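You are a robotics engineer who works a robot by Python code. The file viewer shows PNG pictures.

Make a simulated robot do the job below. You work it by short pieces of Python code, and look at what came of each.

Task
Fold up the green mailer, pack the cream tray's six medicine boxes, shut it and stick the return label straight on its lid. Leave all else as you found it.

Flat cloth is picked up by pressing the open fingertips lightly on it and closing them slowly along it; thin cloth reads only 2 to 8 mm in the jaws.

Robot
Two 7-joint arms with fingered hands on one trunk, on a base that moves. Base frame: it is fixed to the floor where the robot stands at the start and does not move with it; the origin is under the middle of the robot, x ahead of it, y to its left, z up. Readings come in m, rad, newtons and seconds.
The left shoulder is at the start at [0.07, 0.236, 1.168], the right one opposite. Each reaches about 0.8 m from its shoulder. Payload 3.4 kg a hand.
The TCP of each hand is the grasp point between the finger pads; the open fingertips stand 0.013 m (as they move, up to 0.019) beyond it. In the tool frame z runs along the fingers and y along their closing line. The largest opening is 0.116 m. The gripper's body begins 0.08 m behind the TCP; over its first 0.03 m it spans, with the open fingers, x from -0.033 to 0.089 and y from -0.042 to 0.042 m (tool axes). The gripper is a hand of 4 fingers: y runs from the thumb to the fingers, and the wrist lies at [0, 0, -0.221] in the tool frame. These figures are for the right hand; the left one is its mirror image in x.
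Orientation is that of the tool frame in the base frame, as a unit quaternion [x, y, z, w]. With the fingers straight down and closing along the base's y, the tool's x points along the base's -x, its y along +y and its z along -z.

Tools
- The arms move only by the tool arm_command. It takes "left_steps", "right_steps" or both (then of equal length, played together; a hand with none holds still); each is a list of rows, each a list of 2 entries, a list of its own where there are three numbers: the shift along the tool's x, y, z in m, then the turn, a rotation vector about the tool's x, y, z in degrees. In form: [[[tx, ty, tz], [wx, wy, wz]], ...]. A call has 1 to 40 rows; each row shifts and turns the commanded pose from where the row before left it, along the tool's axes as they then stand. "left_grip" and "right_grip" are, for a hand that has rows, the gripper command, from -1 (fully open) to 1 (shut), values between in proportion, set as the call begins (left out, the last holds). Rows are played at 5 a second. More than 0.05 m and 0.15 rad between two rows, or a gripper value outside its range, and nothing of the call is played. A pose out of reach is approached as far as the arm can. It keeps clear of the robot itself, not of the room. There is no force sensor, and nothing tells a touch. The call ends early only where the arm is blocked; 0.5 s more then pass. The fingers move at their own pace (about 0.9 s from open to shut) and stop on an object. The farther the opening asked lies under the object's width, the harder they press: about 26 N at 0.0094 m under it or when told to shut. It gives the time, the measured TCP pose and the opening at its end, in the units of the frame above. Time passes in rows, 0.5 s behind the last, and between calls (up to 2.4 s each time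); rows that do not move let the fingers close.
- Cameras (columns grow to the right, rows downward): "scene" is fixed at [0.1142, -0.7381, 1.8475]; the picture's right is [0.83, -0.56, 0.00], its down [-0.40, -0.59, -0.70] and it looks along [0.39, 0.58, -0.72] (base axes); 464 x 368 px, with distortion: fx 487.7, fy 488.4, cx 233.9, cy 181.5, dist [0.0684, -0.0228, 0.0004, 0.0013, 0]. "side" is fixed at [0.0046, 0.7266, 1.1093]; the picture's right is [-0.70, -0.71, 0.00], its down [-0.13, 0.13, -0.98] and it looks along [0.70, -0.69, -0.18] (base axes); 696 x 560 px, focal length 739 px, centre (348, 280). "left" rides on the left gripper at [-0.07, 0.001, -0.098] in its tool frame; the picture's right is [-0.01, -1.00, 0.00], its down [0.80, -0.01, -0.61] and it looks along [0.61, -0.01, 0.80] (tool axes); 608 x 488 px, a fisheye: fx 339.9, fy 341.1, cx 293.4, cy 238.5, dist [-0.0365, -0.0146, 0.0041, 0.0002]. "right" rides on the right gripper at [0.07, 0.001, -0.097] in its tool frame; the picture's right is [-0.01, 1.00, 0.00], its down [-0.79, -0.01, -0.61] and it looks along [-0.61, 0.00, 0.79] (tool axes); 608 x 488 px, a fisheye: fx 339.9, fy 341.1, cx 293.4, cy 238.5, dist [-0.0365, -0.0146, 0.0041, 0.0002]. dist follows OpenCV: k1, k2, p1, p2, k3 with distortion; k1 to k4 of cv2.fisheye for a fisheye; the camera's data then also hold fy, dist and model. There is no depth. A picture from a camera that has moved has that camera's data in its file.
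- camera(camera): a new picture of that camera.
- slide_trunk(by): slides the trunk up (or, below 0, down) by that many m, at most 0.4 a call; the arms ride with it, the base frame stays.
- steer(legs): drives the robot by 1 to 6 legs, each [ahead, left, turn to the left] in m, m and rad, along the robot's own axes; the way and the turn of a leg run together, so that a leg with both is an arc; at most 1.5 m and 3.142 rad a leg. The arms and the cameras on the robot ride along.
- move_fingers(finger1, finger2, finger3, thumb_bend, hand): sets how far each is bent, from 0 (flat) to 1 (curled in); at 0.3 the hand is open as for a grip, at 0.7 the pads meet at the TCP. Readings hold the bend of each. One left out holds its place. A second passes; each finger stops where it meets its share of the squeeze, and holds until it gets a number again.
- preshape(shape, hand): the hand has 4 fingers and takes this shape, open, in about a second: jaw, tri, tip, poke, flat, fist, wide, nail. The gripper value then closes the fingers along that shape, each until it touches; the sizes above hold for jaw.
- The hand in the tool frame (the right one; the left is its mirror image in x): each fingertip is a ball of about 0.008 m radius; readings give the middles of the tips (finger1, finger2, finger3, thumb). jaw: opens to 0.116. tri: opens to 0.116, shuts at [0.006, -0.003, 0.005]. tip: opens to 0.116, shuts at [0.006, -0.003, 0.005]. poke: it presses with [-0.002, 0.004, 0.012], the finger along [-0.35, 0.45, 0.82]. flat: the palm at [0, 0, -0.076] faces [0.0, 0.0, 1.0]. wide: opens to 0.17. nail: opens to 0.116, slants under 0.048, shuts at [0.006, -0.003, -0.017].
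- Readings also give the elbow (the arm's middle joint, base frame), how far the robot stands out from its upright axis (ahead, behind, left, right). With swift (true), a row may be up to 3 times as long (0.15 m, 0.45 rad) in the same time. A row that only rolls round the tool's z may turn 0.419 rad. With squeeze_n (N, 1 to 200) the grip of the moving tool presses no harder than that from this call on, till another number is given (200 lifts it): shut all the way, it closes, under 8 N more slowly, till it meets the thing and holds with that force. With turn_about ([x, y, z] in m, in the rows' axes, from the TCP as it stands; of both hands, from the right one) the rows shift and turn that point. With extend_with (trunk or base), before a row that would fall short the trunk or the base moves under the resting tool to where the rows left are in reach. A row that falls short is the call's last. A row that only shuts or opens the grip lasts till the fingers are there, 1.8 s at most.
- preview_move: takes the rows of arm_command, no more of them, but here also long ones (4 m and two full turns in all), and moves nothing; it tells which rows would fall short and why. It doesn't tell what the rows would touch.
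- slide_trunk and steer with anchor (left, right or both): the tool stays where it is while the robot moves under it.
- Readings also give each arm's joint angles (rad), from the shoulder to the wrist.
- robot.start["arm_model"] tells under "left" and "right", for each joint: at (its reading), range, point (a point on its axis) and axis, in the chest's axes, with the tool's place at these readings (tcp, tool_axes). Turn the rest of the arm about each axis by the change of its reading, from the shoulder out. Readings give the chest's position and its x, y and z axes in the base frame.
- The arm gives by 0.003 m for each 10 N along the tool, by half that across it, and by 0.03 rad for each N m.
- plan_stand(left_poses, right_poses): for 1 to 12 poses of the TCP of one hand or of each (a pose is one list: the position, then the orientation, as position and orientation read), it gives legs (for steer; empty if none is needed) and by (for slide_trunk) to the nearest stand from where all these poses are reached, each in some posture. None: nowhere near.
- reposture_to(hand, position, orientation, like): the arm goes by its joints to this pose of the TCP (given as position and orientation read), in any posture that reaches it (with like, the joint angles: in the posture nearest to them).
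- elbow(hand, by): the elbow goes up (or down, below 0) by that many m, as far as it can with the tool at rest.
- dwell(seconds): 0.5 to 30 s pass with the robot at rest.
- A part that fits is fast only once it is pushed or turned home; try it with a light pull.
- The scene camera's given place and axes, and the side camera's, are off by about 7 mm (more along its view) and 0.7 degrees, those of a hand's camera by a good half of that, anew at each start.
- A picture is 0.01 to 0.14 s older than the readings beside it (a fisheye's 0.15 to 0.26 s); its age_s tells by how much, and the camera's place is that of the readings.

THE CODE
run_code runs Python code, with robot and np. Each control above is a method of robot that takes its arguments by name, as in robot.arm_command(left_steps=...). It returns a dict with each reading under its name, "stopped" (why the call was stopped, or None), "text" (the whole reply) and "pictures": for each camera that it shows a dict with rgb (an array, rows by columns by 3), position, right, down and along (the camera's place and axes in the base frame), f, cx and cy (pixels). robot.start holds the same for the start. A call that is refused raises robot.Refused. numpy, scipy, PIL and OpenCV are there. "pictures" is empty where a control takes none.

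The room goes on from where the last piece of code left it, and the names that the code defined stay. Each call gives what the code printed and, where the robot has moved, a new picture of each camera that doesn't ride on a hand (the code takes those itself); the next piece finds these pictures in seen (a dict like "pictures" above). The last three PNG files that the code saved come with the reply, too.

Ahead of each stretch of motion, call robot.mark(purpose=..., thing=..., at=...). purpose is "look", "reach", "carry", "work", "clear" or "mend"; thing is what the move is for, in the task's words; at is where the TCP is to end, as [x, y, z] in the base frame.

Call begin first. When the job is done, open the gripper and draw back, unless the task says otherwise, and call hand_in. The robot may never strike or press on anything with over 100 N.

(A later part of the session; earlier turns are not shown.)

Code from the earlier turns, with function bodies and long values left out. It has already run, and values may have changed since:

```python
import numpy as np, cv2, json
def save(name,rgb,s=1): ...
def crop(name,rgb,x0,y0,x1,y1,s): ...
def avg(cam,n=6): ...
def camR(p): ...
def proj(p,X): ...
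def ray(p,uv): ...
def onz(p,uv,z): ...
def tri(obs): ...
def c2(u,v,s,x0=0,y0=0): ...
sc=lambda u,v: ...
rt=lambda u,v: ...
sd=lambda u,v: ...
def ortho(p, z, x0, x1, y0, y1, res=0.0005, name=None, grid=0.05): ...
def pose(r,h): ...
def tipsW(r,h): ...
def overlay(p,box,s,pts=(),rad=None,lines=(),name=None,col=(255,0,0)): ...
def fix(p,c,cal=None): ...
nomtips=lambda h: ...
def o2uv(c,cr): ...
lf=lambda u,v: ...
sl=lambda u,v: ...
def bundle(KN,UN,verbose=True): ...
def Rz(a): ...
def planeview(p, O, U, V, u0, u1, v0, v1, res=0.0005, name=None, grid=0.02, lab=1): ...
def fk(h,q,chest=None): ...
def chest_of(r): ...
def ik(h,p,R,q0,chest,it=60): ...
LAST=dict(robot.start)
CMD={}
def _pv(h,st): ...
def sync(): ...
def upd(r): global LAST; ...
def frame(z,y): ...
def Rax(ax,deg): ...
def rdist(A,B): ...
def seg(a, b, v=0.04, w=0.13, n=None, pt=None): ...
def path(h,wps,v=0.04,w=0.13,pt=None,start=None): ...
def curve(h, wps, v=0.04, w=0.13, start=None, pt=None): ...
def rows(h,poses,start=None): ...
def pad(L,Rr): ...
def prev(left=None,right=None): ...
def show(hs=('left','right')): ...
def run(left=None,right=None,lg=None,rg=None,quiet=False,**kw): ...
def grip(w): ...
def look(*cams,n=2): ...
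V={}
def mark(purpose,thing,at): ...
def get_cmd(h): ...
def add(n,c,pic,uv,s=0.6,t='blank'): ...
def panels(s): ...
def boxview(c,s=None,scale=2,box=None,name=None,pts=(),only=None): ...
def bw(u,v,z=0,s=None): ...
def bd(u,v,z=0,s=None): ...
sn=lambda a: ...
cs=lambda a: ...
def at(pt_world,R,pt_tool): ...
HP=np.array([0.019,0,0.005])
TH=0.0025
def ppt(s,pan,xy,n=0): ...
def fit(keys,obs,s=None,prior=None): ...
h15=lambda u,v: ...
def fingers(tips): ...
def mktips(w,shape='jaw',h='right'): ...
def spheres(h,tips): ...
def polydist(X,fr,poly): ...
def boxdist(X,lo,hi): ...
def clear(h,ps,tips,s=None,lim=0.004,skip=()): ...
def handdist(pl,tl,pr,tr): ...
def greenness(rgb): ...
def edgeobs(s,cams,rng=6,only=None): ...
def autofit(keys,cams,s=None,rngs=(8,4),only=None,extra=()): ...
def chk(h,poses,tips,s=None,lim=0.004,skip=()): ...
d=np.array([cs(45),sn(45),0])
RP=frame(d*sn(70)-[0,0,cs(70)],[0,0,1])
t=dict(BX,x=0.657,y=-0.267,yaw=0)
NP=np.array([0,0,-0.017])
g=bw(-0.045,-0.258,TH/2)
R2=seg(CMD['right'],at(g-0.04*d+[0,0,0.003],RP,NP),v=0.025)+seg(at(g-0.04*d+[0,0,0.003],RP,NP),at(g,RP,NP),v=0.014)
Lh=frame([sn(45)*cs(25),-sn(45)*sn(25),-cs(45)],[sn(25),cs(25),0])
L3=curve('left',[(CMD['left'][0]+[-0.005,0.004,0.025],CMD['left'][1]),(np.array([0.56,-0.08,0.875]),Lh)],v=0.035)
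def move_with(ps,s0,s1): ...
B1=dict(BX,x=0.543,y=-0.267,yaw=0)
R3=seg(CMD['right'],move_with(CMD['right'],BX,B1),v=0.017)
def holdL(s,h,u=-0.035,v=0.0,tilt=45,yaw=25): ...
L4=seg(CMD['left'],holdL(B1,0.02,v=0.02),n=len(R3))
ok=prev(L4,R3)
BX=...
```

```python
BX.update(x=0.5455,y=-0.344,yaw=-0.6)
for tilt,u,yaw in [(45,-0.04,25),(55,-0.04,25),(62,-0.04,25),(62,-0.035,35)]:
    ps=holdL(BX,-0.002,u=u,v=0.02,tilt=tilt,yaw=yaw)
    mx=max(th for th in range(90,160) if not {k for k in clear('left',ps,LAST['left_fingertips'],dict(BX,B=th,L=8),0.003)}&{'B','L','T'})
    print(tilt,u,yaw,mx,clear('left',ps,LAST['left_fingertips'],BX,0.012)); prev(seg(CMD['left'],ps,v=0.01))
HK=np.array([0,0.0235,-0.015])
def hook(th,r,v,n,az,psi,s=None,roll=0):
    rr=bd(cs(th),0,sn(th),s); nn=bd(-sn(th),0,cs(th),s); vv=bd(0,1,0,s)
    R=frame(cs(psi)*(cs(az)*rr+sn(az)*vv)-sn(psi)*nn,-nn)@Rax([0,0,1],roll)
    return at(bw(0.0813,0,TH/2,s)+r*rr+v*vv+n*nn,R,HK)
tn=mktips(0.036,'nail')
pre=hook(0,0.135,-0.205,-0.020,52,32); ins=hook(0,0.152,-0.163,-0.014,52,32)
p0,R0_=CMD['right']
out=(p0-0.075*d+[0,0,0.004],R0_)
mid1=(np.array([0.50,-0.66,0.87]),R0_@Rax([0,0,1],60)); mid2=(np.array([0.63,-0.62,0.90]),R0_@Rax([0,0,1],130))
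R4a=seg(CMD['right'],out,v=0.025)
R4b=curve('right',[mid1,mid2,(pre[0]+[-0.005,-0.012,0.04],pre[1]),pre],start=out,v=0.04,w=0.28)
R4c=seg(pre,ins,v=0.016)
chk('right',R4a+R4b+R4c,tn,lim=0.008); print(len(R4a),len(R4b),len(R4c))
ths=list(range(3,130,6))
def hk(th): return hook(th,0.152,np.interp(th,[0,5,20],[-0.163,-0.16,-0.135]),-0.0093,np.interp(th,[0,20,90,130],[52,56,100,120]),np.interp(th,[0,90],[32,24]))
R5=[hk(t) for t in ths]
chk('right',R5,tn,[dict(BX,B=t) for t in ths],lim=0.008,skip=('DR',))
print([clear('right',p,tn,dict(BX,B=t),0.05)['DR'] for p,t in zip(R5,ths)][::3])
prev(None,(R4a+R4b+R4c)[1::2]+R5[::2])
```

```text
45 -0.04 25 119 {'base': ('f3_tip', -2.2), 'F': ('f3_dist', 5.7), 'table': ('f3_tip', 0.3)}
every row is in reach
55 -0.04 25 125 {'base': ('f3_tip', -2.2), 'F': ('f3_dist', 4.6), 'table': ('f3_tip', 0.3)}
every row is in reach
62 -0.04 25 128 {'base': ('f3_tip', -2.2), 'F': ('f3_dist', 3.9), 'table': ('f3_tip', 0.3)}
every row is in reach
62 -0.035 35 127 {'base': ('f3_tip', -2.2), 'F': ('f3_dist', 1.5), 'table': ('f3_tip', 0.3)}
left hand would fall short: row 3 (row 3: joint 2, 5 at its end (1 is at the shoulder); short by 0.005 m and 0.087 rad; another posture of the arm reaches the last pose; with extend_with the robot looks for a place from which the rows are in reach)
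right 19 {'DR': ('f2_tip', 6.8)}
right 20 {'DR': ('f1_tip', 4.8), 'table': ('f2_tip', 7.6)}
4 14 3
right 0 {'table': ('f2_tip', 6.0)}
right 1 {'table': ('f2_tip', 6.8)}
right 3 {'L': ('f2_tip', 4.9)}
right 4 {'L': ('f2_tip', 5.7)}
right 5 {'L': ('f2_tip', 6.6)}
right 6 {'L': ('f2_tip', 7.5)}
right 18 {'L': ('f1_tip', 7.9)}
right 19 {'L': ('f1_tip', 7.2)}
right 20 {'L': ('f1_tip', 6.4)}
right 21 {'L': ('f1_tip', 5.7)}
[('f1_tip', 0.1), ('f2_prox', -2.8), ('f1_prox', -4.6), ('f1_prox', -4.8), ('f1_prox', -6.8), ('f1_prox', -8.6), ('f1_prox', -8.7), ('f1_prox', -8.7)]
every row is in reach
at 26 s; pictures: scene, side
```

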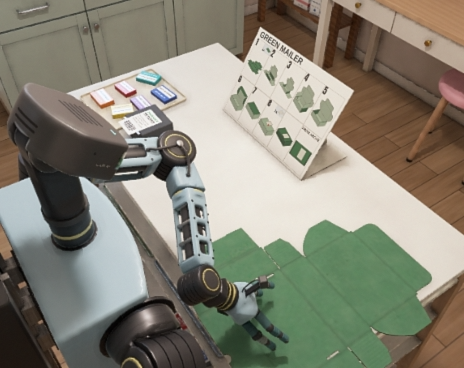

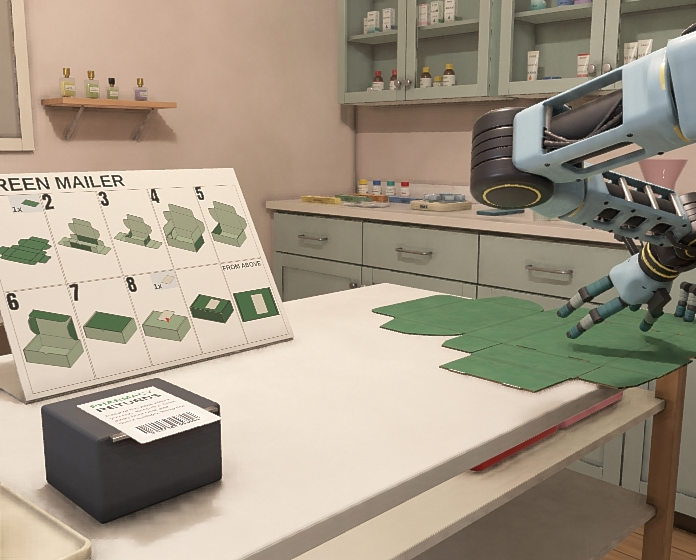

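```python
HL=lambda h:holdL(BX,h,u=-0.04,v=0.02,tilt=55,yaw=25)
L5=seg(CMD['left'],HL(0.004),v=0.008,w=0.09); L5+=seg(L5[-1],HL(-0.0022),v=0.0035)
R4b=curve('right',[mid1,mid2,(pre[0]+[-0.005,-0.012,0.04],pre[1]),pre],start=out,v=0.04,w=0.145)
Rall=[CMD['right']]*2+R4a+R4b
chk('right',Rall[2:],tn,lim=0.008); print(len(Rall))
if prev(L5,Rall):
    mark('reach','green mailer',Rall[-1][0])
    run(L5,Rall,rg=grip(0.036),squeeze_n=200); print(LAST['right_fingertips'])
    look(); _=boxview('right',name='right.png',scale=1.5)
```

```text
29
every row is in reach
t 32.1
left p [ 0.5112 -0.328   0.8269] err mm [-0.6 -1.5  2.2] deg [-0.  -0.1  0.1] w 0.1155 q [ 1.52 -0.18 -2.27  1.93 -2.86  1.39  0.63] elb [ 0.47 -0.04  1.14]
right p [ 0.776  -0.5348  0.7919] err mm [ 0.7 -3.2  0.7] deg [0.2 0.2 0.1] w 0.0366 q [ 0.78  0.62 -0.62  0.57  2.   -1.06  1.51] elb [ 0.39 -0.59  1.02]
[[0.0188, 0.0249, -0.0172], [-0.0195, 0.0247, -0.0175], [-0.019, -0.0246, -0.0166], [0.0182, -0.0252, -0.0153]]
at 32 s; pictures: scene, side, right.png
```

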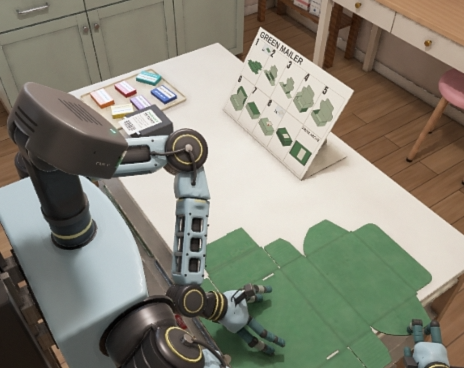

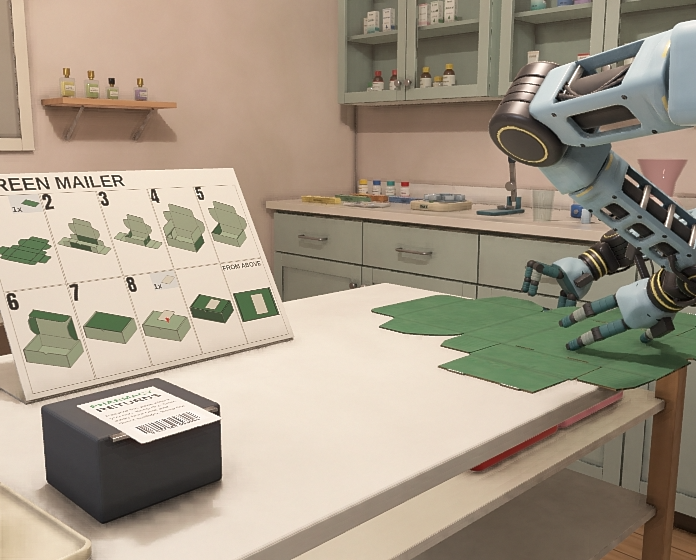

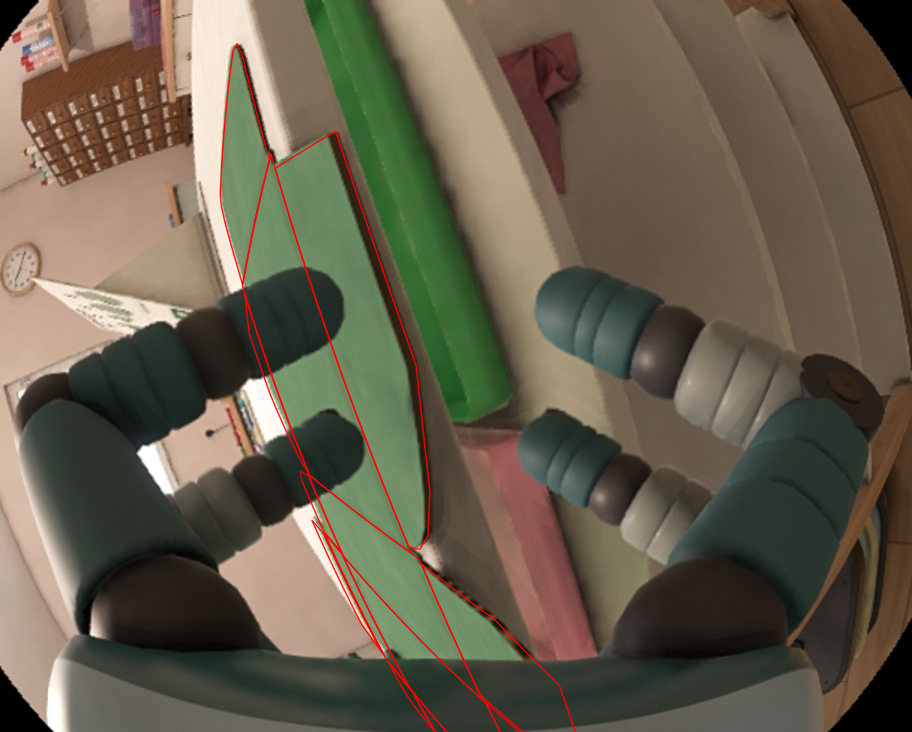

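```python
def nudge(h,dv): CMD[h]=(CMD[h][0]+np.array(dv),CMD[h][1])
nudge('right',[0,-0.0028,0]); nudge('left',[0,-0.001,0])
HK=np.array([0,0.0248,-0.0173]); tn=np.array(LAST['right_fingertips'])
ins=hook(0,0.150,-0.164,-0.014,52,30)
def hk(th): return hook(th,0.150,np.interp(th,[0,5,22],[-0.164,-0.162,-0.142]),-0.0093,np.interp(th,[0,20,90,130],[52,56,100,118]),np.interp(th,[0,30,90],[30,20,13]))
ths=list(range(2,130,6)); R5=[hk(t) for t in ths]
chk('right',R5,tn,[dict(BX,B=t) for t in ths],lim=0.008,skip=('DR',))
print([clear('right',p,tn,dict(BX,B=t),0.05)['DR'] for p,t in zip(R5,ths)][::2])
print([round(rdist(a[1],b[1]),3) for a,b in zip(R5[:-1],R5[1:])])
R4c=seg(CMD['right'],ins,v=0.016)
if prev(None,R4c+R5):
    mark('work','green mailer',R5[8][0])
    run(None,R4c+R5[:9]); print(ths[8],LAST['right_fingertips'])
    look(); t=dict(BX,B=ths[8]); _=boxview('right',t,name='right.png',scale=1.5); _=boxview('side',t,name='a.png',scale=3,box=(380,170,696,410))
```

```text
right 0 {'table': ('f2_tip', 7.7)}
right 1 {'table': ('f2_tip', 7.7)}
[('f2_tip', -0.1), ('f2_tip', -0.1), ('f2_tip', -0.1), ('f2_tip', -0.1), ('f2_tip', -0.1), ('f2_tip', -0.1), ('f2_tip', -0.1), ('f2_tip', -0.1), ('f1_prox', -0.8), ('f1_prox', -3.5), ('f1_prox', -5.8)]
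[np.float64(0.13), np.float64(0.13), np.float64(0.13), np.float64(0.143), np.float64(0.137), np.float64(0.128), np.float64(0.128), np.float64(0.127), np.float64(0.127), np.float64(0.126), np.float64(0.125), np.float64(0.125), np.float64(0.124), np.float64(0.123), np.float64(0.12), np.float64(0.115), np.float64(0.115), np.float64(0.115), np.float64(0.115), np.float64(0.115), np.float64(0.115)]
every row is in reach
t 35.3
right p [ 0.719  -0.463   0.9237] err mm [-0.   1.6 -1.1] deg [ 0.4 -0.1 -0. ] w 0.0365 q [ 0.47  0.64 -0.24  1.01  2.28 -1.32  0.62] elb [ 0.34 -0.6   0.98]
50 [[0.0188, 0.0249, -0.0172], [-0.0195, 0.0247, -0.0175], [-0.019, -0.0246, -0.0166], [0.0182, -0.0252, -0.0153]]
at 35 s; pictures: scene, side, right.png, a.png
```

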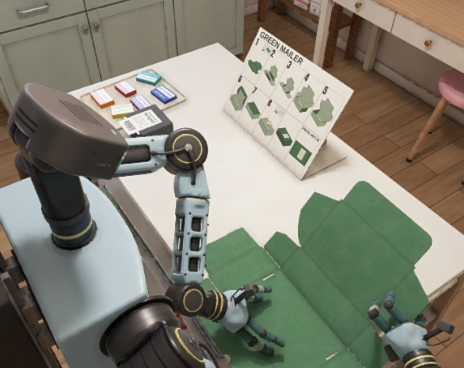

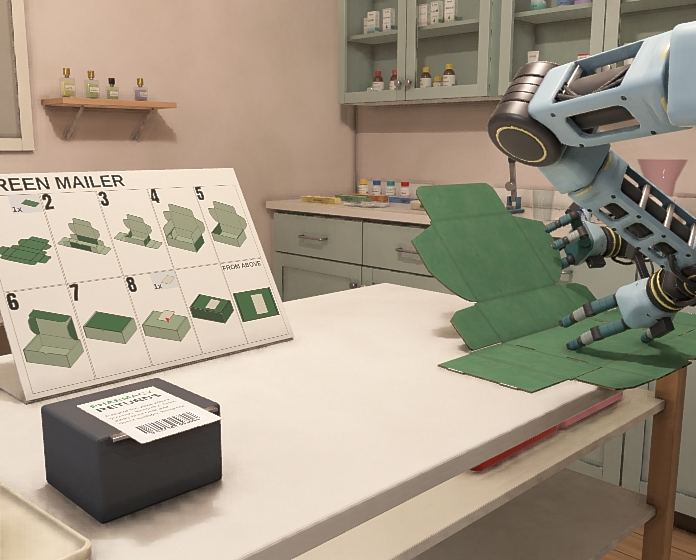

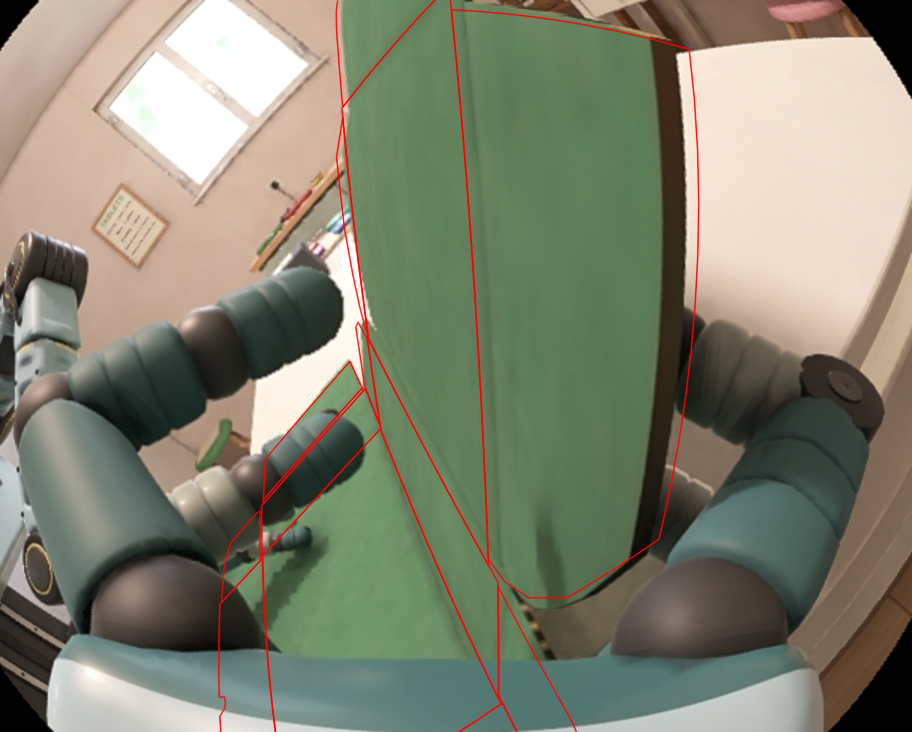

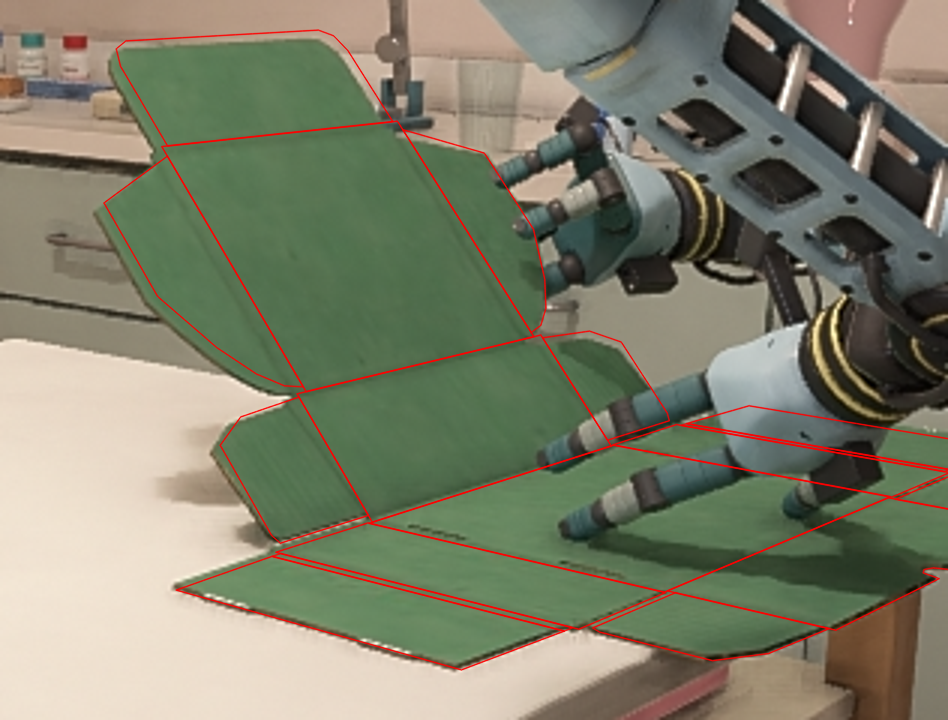

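```python
t=autofit(['x','y','yaw','B','L','T'],['side','scene'],dict(BX,B=48),rngs=(5,3))
t2=autofit(['B','DR'],['right'],t,rngs=(12,6),only=['DR'])
def hk(th): return hook(th,0.150,np.interp(th,[0,5,22,80,110],[-0.164,-0.162,-0.142,-0.142,-0.146]),-0.0093,np.interp(th,[0,20,90,130],[52,56,98,110]),np.interp(th,[0,30,90],[30,20,13]))
up=[hk(a) for a in [56,62,68,74,80,86,92,98,103,107]]
mark('work','green mailer',up[-1][0])
if prev(None,up):
    run(None,up); look(); 
    ta=autofit(['B','L'],['side','scene'],dict(t,B=105),rngs=(8,4))
    _=boxview('side',ta,name='a.png',scale=3,box=(380,120,696,410)); _=boxview('right',ta,name='right.png',scale=1.5)
```

```text
['side', 'scene'] 159 {'x': 0.5469, 'y': -0.3442, 'yaw': -1.3, 'B': 43.9, 'L': 6.5, 'T': -2.3}
['right'] 0 {'B': 60.0, 'DR': -16.3}
every row is in reach
t 38.0
right p [ 0.574  -0.4647  0.935 ] err mm [1.4 3.3 0.4] deg [-0.1  0.2  0.1] w 0.0368 q [-0.17  0.79  0.18  1.69  2.22 -1.32 -0.27] elb [ 0.21 -0.64  0.98]
['side', 'scene'] 145 {'B': 102.4, 'L': 4.7}
at 38 s; pictures: scene, side, a.png, right.png
```

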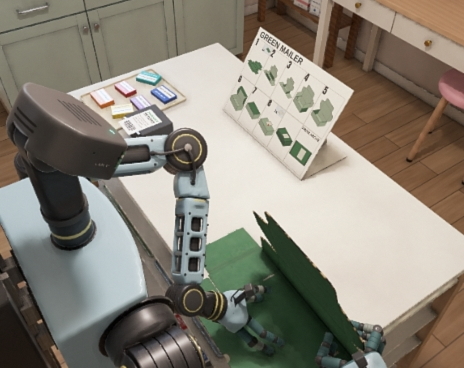

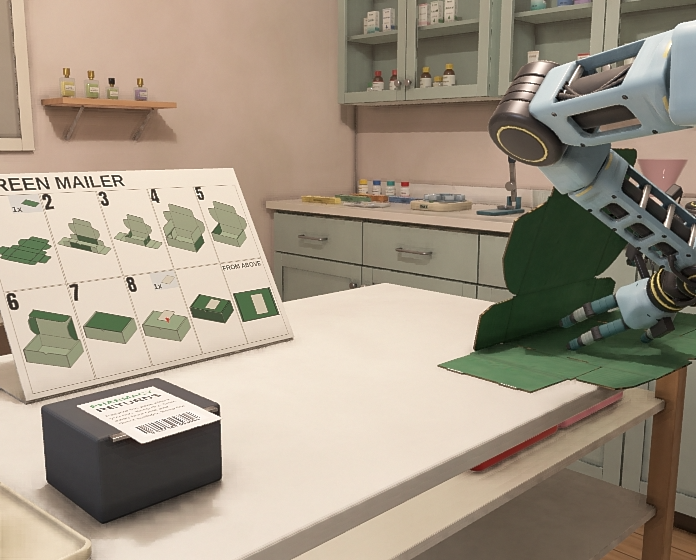

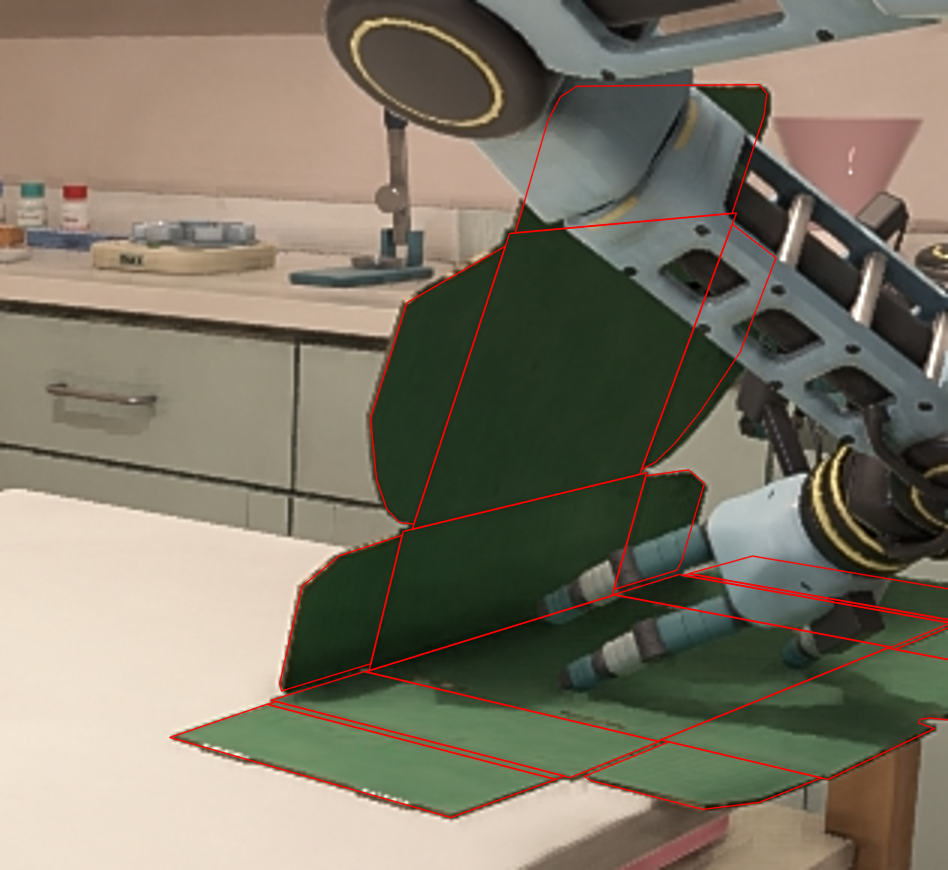

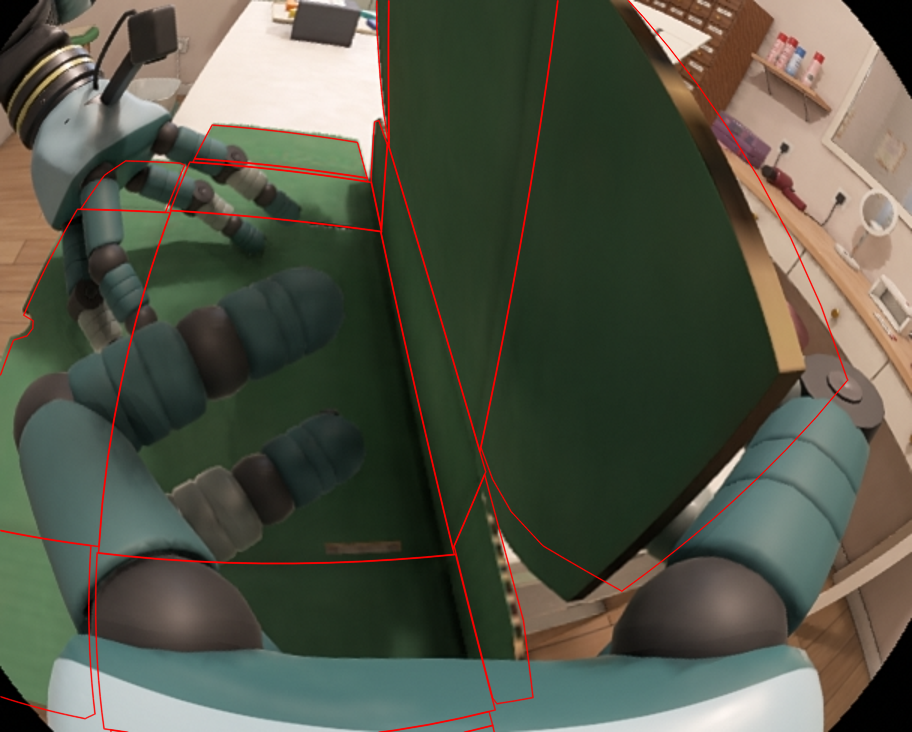

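```python
dn=[hk(a) for a in [102,96,90,85,81]]
mark('clear','green mailer',dn[-1][0])
run(None,dn); look()
tb=autofit(['B','L'],['side','scene'],dict(ta,B=88,L=0),rngs=(10,6,3))
_=boxview('side',tb,name='a.png',scale=3,box=(380,120,696,410)); _=boxview('right',tb,name='right.png',scale=1.5)
```

```text
t 40.2
right p [ 0.6389 -0.4618  0.9485] err mm [0.5 2.5 0.5] deg [-0.1  0.2  0.2] w 0.0369 q [ 0.23  0.78 -0.11  1.36  2.27 -1.4   0.17] elb [ 0.28 -0.63  0.98]
['side', 'scene'] 154 {'B': 77.9, 'L': 2.2}
at 40 s; pictures: scene, side, a.png, right.png
```

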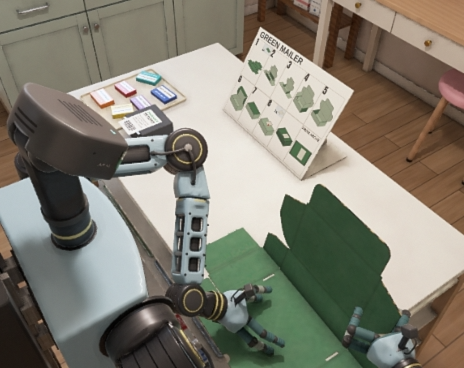

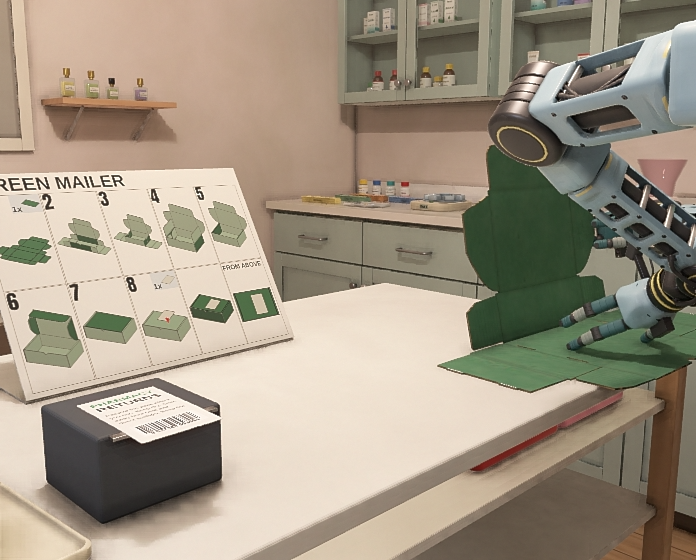

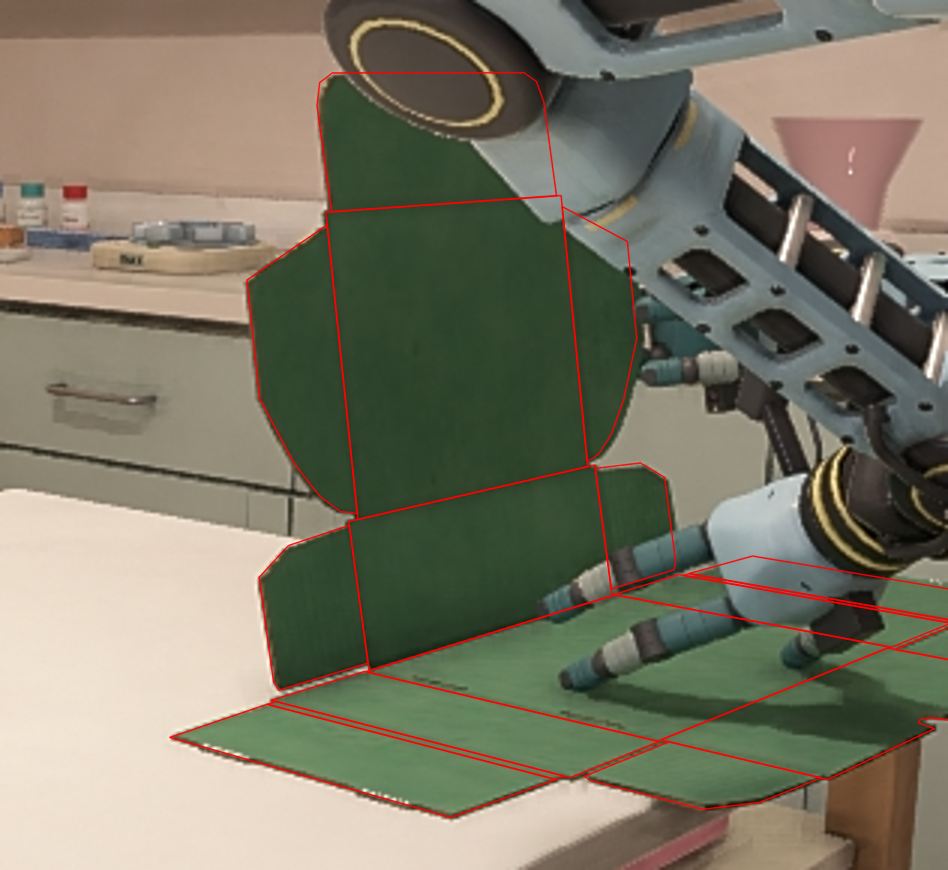

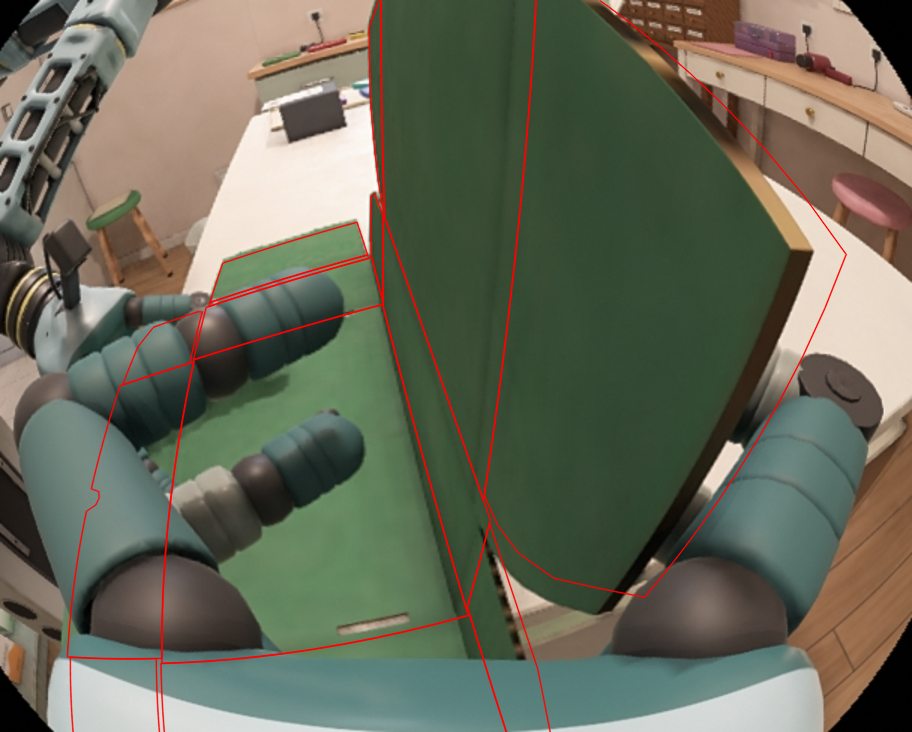

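```python
BX.update(x=0.5465,y=-0.3442,yaw=-1.1)
nudge('right',[0,0.002,0])
def hk(th): return hook(th,0.150,np.interp(th,[0,5,22,80,110],[-0.164,-0.162,-0.142,-0.142,-0.145]),-0.0093,np.interp(th,[0,20,90,130],[52,56,98,108]),np.interp(th,[0,30,90,120],[30,20,13,8]))
up=[hk(a) for a in [87,93,99,105,111,116,120,123]]
chk('right',up,tn,[dict(BX,B=t-4,L=5,DR=6) for t in [87,93,99,105,111,116,120,123]],lim=0.002,skip=('DR',))
print(handdist(CMD['left'],LAST['left_fingertips'],up[-1],tn))
mark('work','green mailer',up[-1][0])
if prev(None,up):
    run(None,up); look()
    ta=autofit(['B','L'],['side','scene'],dict(BX,B=118,L=5),rngs=(8,4)); Pa=dict(V)
    _=boxview('side',ta,name='a.png',scale=3,box=(380,120,696,410))
    dn=[hk(a) for a in [118,112,106,100,94,88,82,77,73]]
    mark('clear','green mailer',dn[-1][0])
    run(None,dn); look()
    tb=autofit(['B','L'],['side','scene'],dict(BX,B=77,L=0),rngs=(12,8,3))
    _=boxview('side',tb,name='b.png',scale=3,box=(380,120,696,410)); _=boxview('right',tb,name='right.png',scale=1.5)
```

```text
(92, 'th_tip', 'f3_tip')
every row is in reach
t 42.3
right p [ 0.5349 -0.4692  0.914 ] err mm [-1.2  0.1  0.8] deg [-0.1  0.2 -0. ] w 0.0365 q [-0.33  0.72  0.29  1.75  2.17 -1.37 -0.58] elb [ 0.17 -0.63  0.97]
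['side', 'scene'] 192 {'B': 116.0, 'L': 8.7}
t 44.7
right p [ 0.6605 -0.4666  0.9463] err mm [ 0.6 -1.3 -0.2] deg [0.3 0.1 0. ] w 0.0361 q [ 0.31  0.76 -0.16  1.26  2.3  -1.39  0.28] elb [ 0.3  -0.63  0.99]
['side', 'scene'] 166 {'B': 70.9, 'L': 0.0}
at 45 s; pictures: scene, side, a.png, b.png, right.png
```

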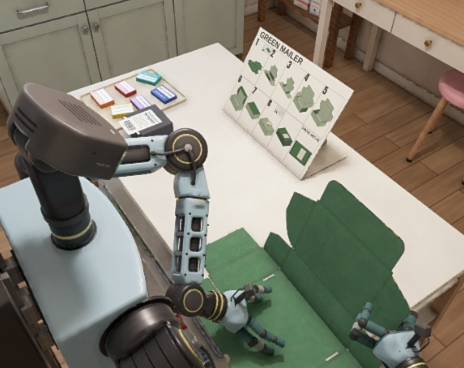

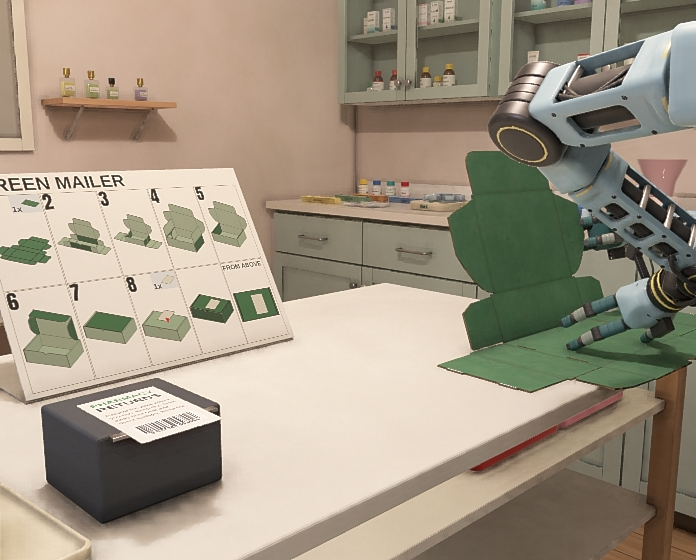

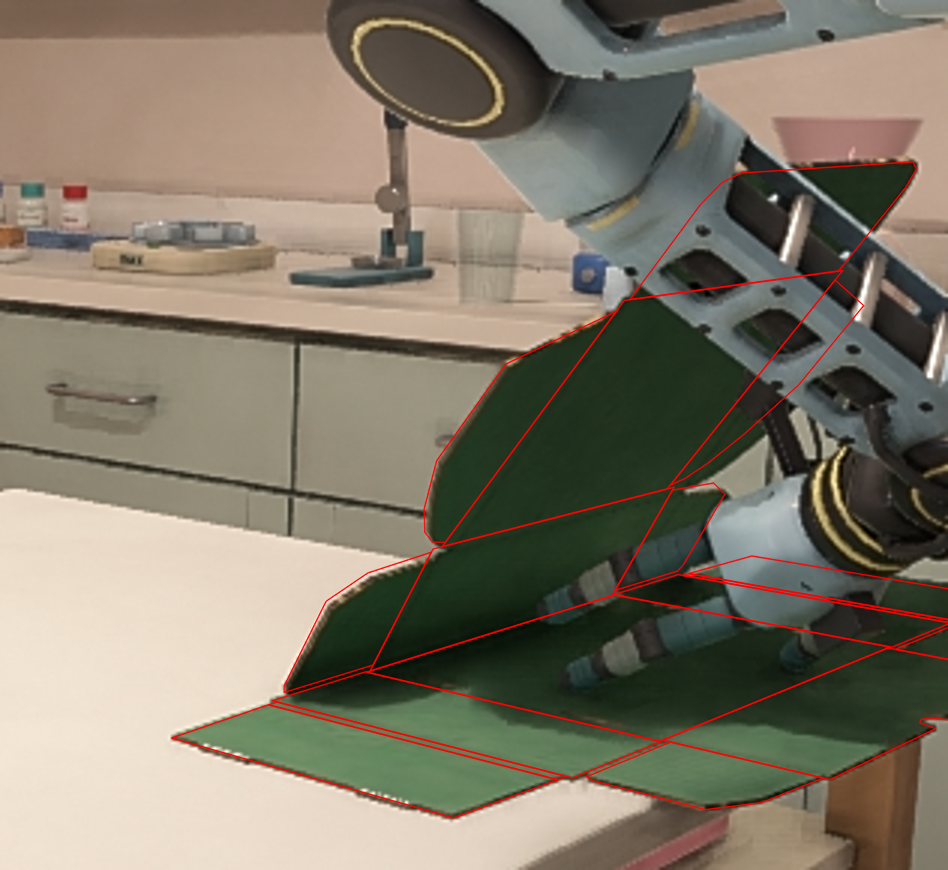

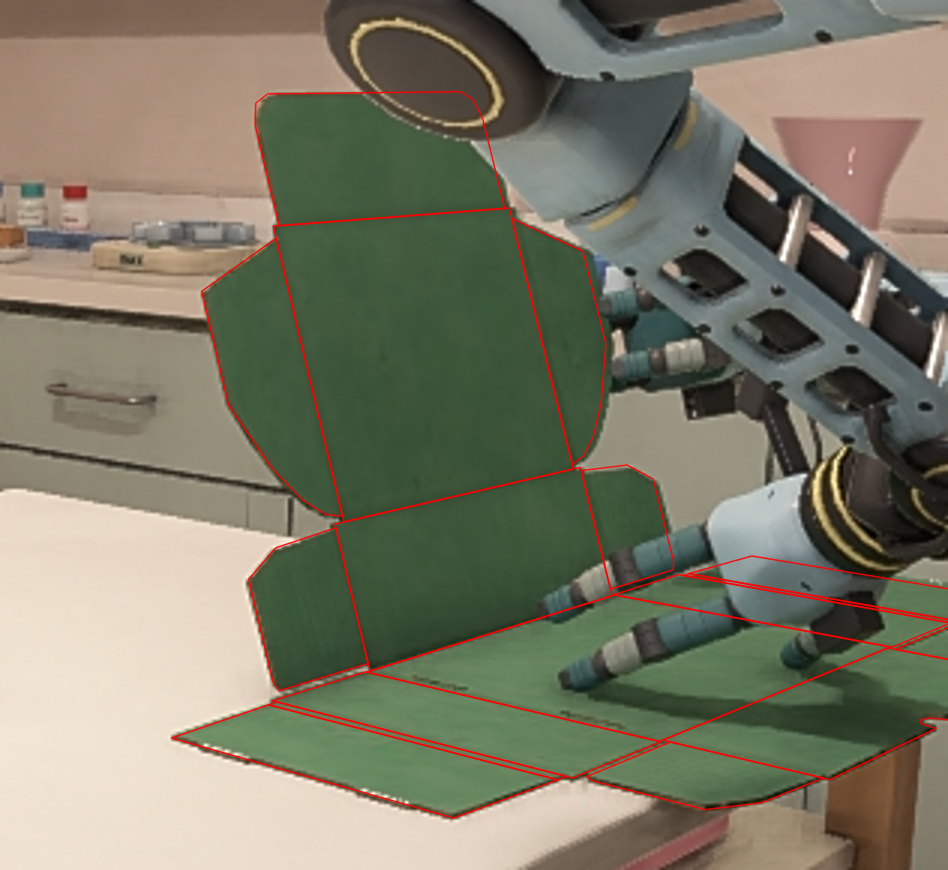

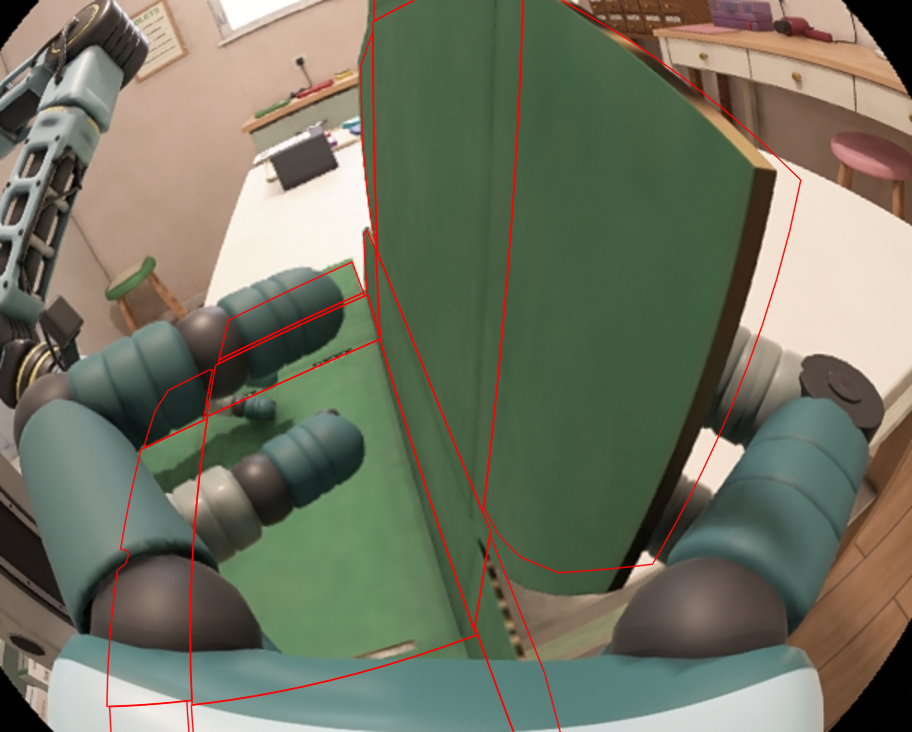

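```python
def hk2(th): return hook(th,0.152,np.interp(th,[73,100,125],[-0.142,-0.150,-0.163]),np.interp(th,[110,150],[-0.0093,-0.0112]),np.interp(th,[0,20,90,115,165],[52,56,98,104,92]),np.interp(th,[30,73,95,115,140,165],[20,15,8,-12,-42,-66]))
def dense(f,a,b,v=0.04,w=0.135):
    ts=np.linspace(a,b,300); Q=[f(t) for t in ts]
    dd=[max(np.linalg.norm(x[0]-y[0])/v,rdist(x[1],y[1])/w) for x,y in zip(Q[:-1],Q[1:])]; c=np.r_[0,np.cumsum(dd)]; n=int(np.ceil(c[-1]))
    tt=np.interp(np.linspace(0,c[-1],n+1)[1:],c,ts); return [f(t) for t in tt],tt
up,tt=dense(hk2,73,165,v=0.018)
print(np.round(tt))
def st(th): 
    f=np.clip((th-70)/50,0,1); return dict(BX,B=th-2-9*f,L=10*f,DR=4+8*f)
chk('right',up,tn,[st(t) for t in tt],lim=0.012,skip=('DR',))
print([clear('right',p,tn,st(t),0.05)['DR'] for p,t in zip(up,tt)][::2])
tl=mktips(0.02,h='left')
HL2=lambda h:holdL(BX,h,u=0.0,v=0.255,tilt=48,yaw=30)
L6=curve('left',[(CMD['left'][0]+[0,0.012,0.022],CMD['left'][1]),(HL2(0.03)[0]+[0,-0.04,0],HL2(0)[1]),HL2(0.005)],v=0.04); L6+=seg(L6[-1],HL2(-0.002),v=0.004)
chk('left',L6,tl,dict(BX,B=72),lim=0.006); chk('left',[L6[-1]]*len(tt),tl,[st(t) for t in tt],lim=0.02,skip=('table','IL','AL','SL'))
prev(L6,None); prev(None,up)
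```

```text
[ 79.  86.  92.  98. 104. 110. 116. 121. 126. 132. 137. 142. 148. 154. 159. 165.]
[('f1_tip', -5.0), ('f1_tip', -6.4), ('f1_tip', -7.3), ('f1_tip', -7.4), ('f1_tip', -6.1), ('f1_tip', -5.5), ('f1_tip', -4.8), ('f1_tip', -4.6)]
left 6 {'IL': ('f2_tip', 5.0)}
left 7 {'IL': ('f2_tip', 1.5), 'table': ('f2_tip', 4.0)}
left 8 {'IL': ('f2_tip', -2.0), 'table': ('f2_tip', 0.5)}
left hand would fall short: row 4, 5, 6, 7 (row 4: joint 3, 5 at its end (1 is at the shoulder); short by 0.034 m and 0.017 rad; another posture of the arm reaches the last pose; with extend_with the robot looks for a place from which the rows are in reach)
every row is in reach
at 45 s; pictures: scene, side
```

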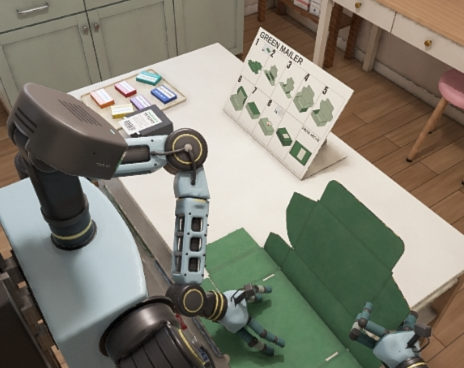

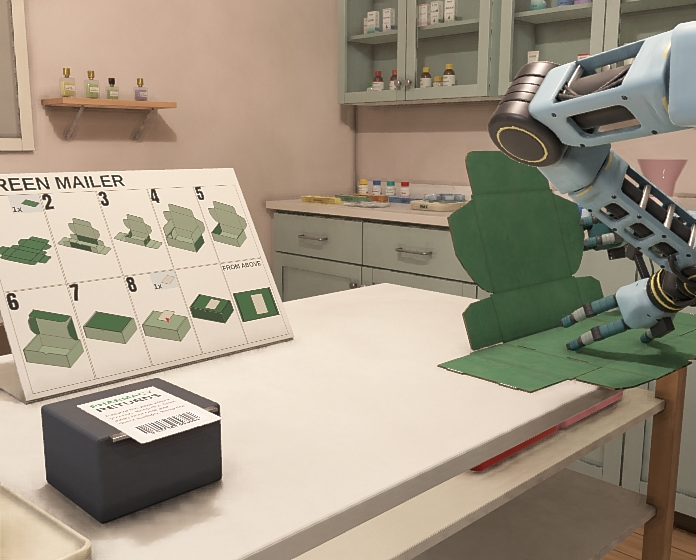

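```python
HL2=lambda h:holdL(BX,h,u=0.0,v=0.245,tilt=32,yaw=68)
m1=(CMD['left'][0]+[0,0.012,0.022],holdL(BX,0,tilt=48,yaw=28)[1])
L6=curve('left',[m1,(HL2(0.035)[0]+[-0.02,-0.05,0],holdL(BX,0,tilt=33,yaw=62)[1]),HL2(0.005)],v=0.04); L6+=seg(L6[-1],HL2(-0.002),v=0.004)
chk('left',L6,tl,dict(BX,B=72),lim=0.006); chk('left',[L6[-1]]*len(tt),tl,[st(t) for t in tt],lim=0.02,skip=('table','IL','AL','SL'))
if prev(L6,None):
    mark('reach','green mailer',L6[-1][0]); run(L6,None,lg=grip(0.02)); print(LAST['left_fingertips'])
    mark('work','green mailer',up[-1][0]); run(None,up[:-2]); look()
    ta=autofit(['B','L'],['side','scene'],st(tt[-3]),rngs=(8,4))
    _=boxview('side',ta,name='a.png',scale=3,box=(380,170,696,410)); _=boxview('right',ta,name='right.png',scale=1.5); _=boxview('left',ta,name='left.png',scale=1.5)
```

```text
left 7 {'IL': ('f2_tip', 5.0)}
left 8 {'IL': ('f2_tip', 1.5), 'table': ('f2_tip', 4.0)}
left 9 {'IL': ('f2_tip', -2.0), 'table': ('f2_tip', 0.5)}
left 12 {'EBL': ('f1_tip', 17.6)}
left 13 {'EBL': ('f1_tip', 14.8)}
left 14 {'EBL': ('f1_tip', 13.0)}
left 15 {'EBL': ('f1_tip', 12.7)}
every row is in reach
t 47.3
left p [ 0.5566 -0.1114  0.8256] err mm [0.6 0.4 4.8] deg [-0.  -0.3  0.1] w 0.0197 q [ 1.91  0.75 -2.5   2.08 -1.82  0.29 -1.4 ] elb [0.42 0.2  1.22]
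[[-0.0196, 0.0177, 0.0061], [0.019, 0.0165, 0.004], [0.0193, -0.0146, 0.0033], [-0.0193, -0.0176, 0.0051]]
t 50.8
right p [ 0.4804 -0.516   0.8535] err mm [0.7 0.5 2.3] deg [ 0.3  0.1 -0. ] w 0.0364 q [ 0.1   1.15 -0.25  1.72  1.83 -1.68 -1.08] elb [ 0.25 -0.69  1.06]
['side', 'scene'] 143 {'B': 134.0, 'L': 18.7}
at 51 s; pictures: scene, side, a.png, right.png, left.png
```

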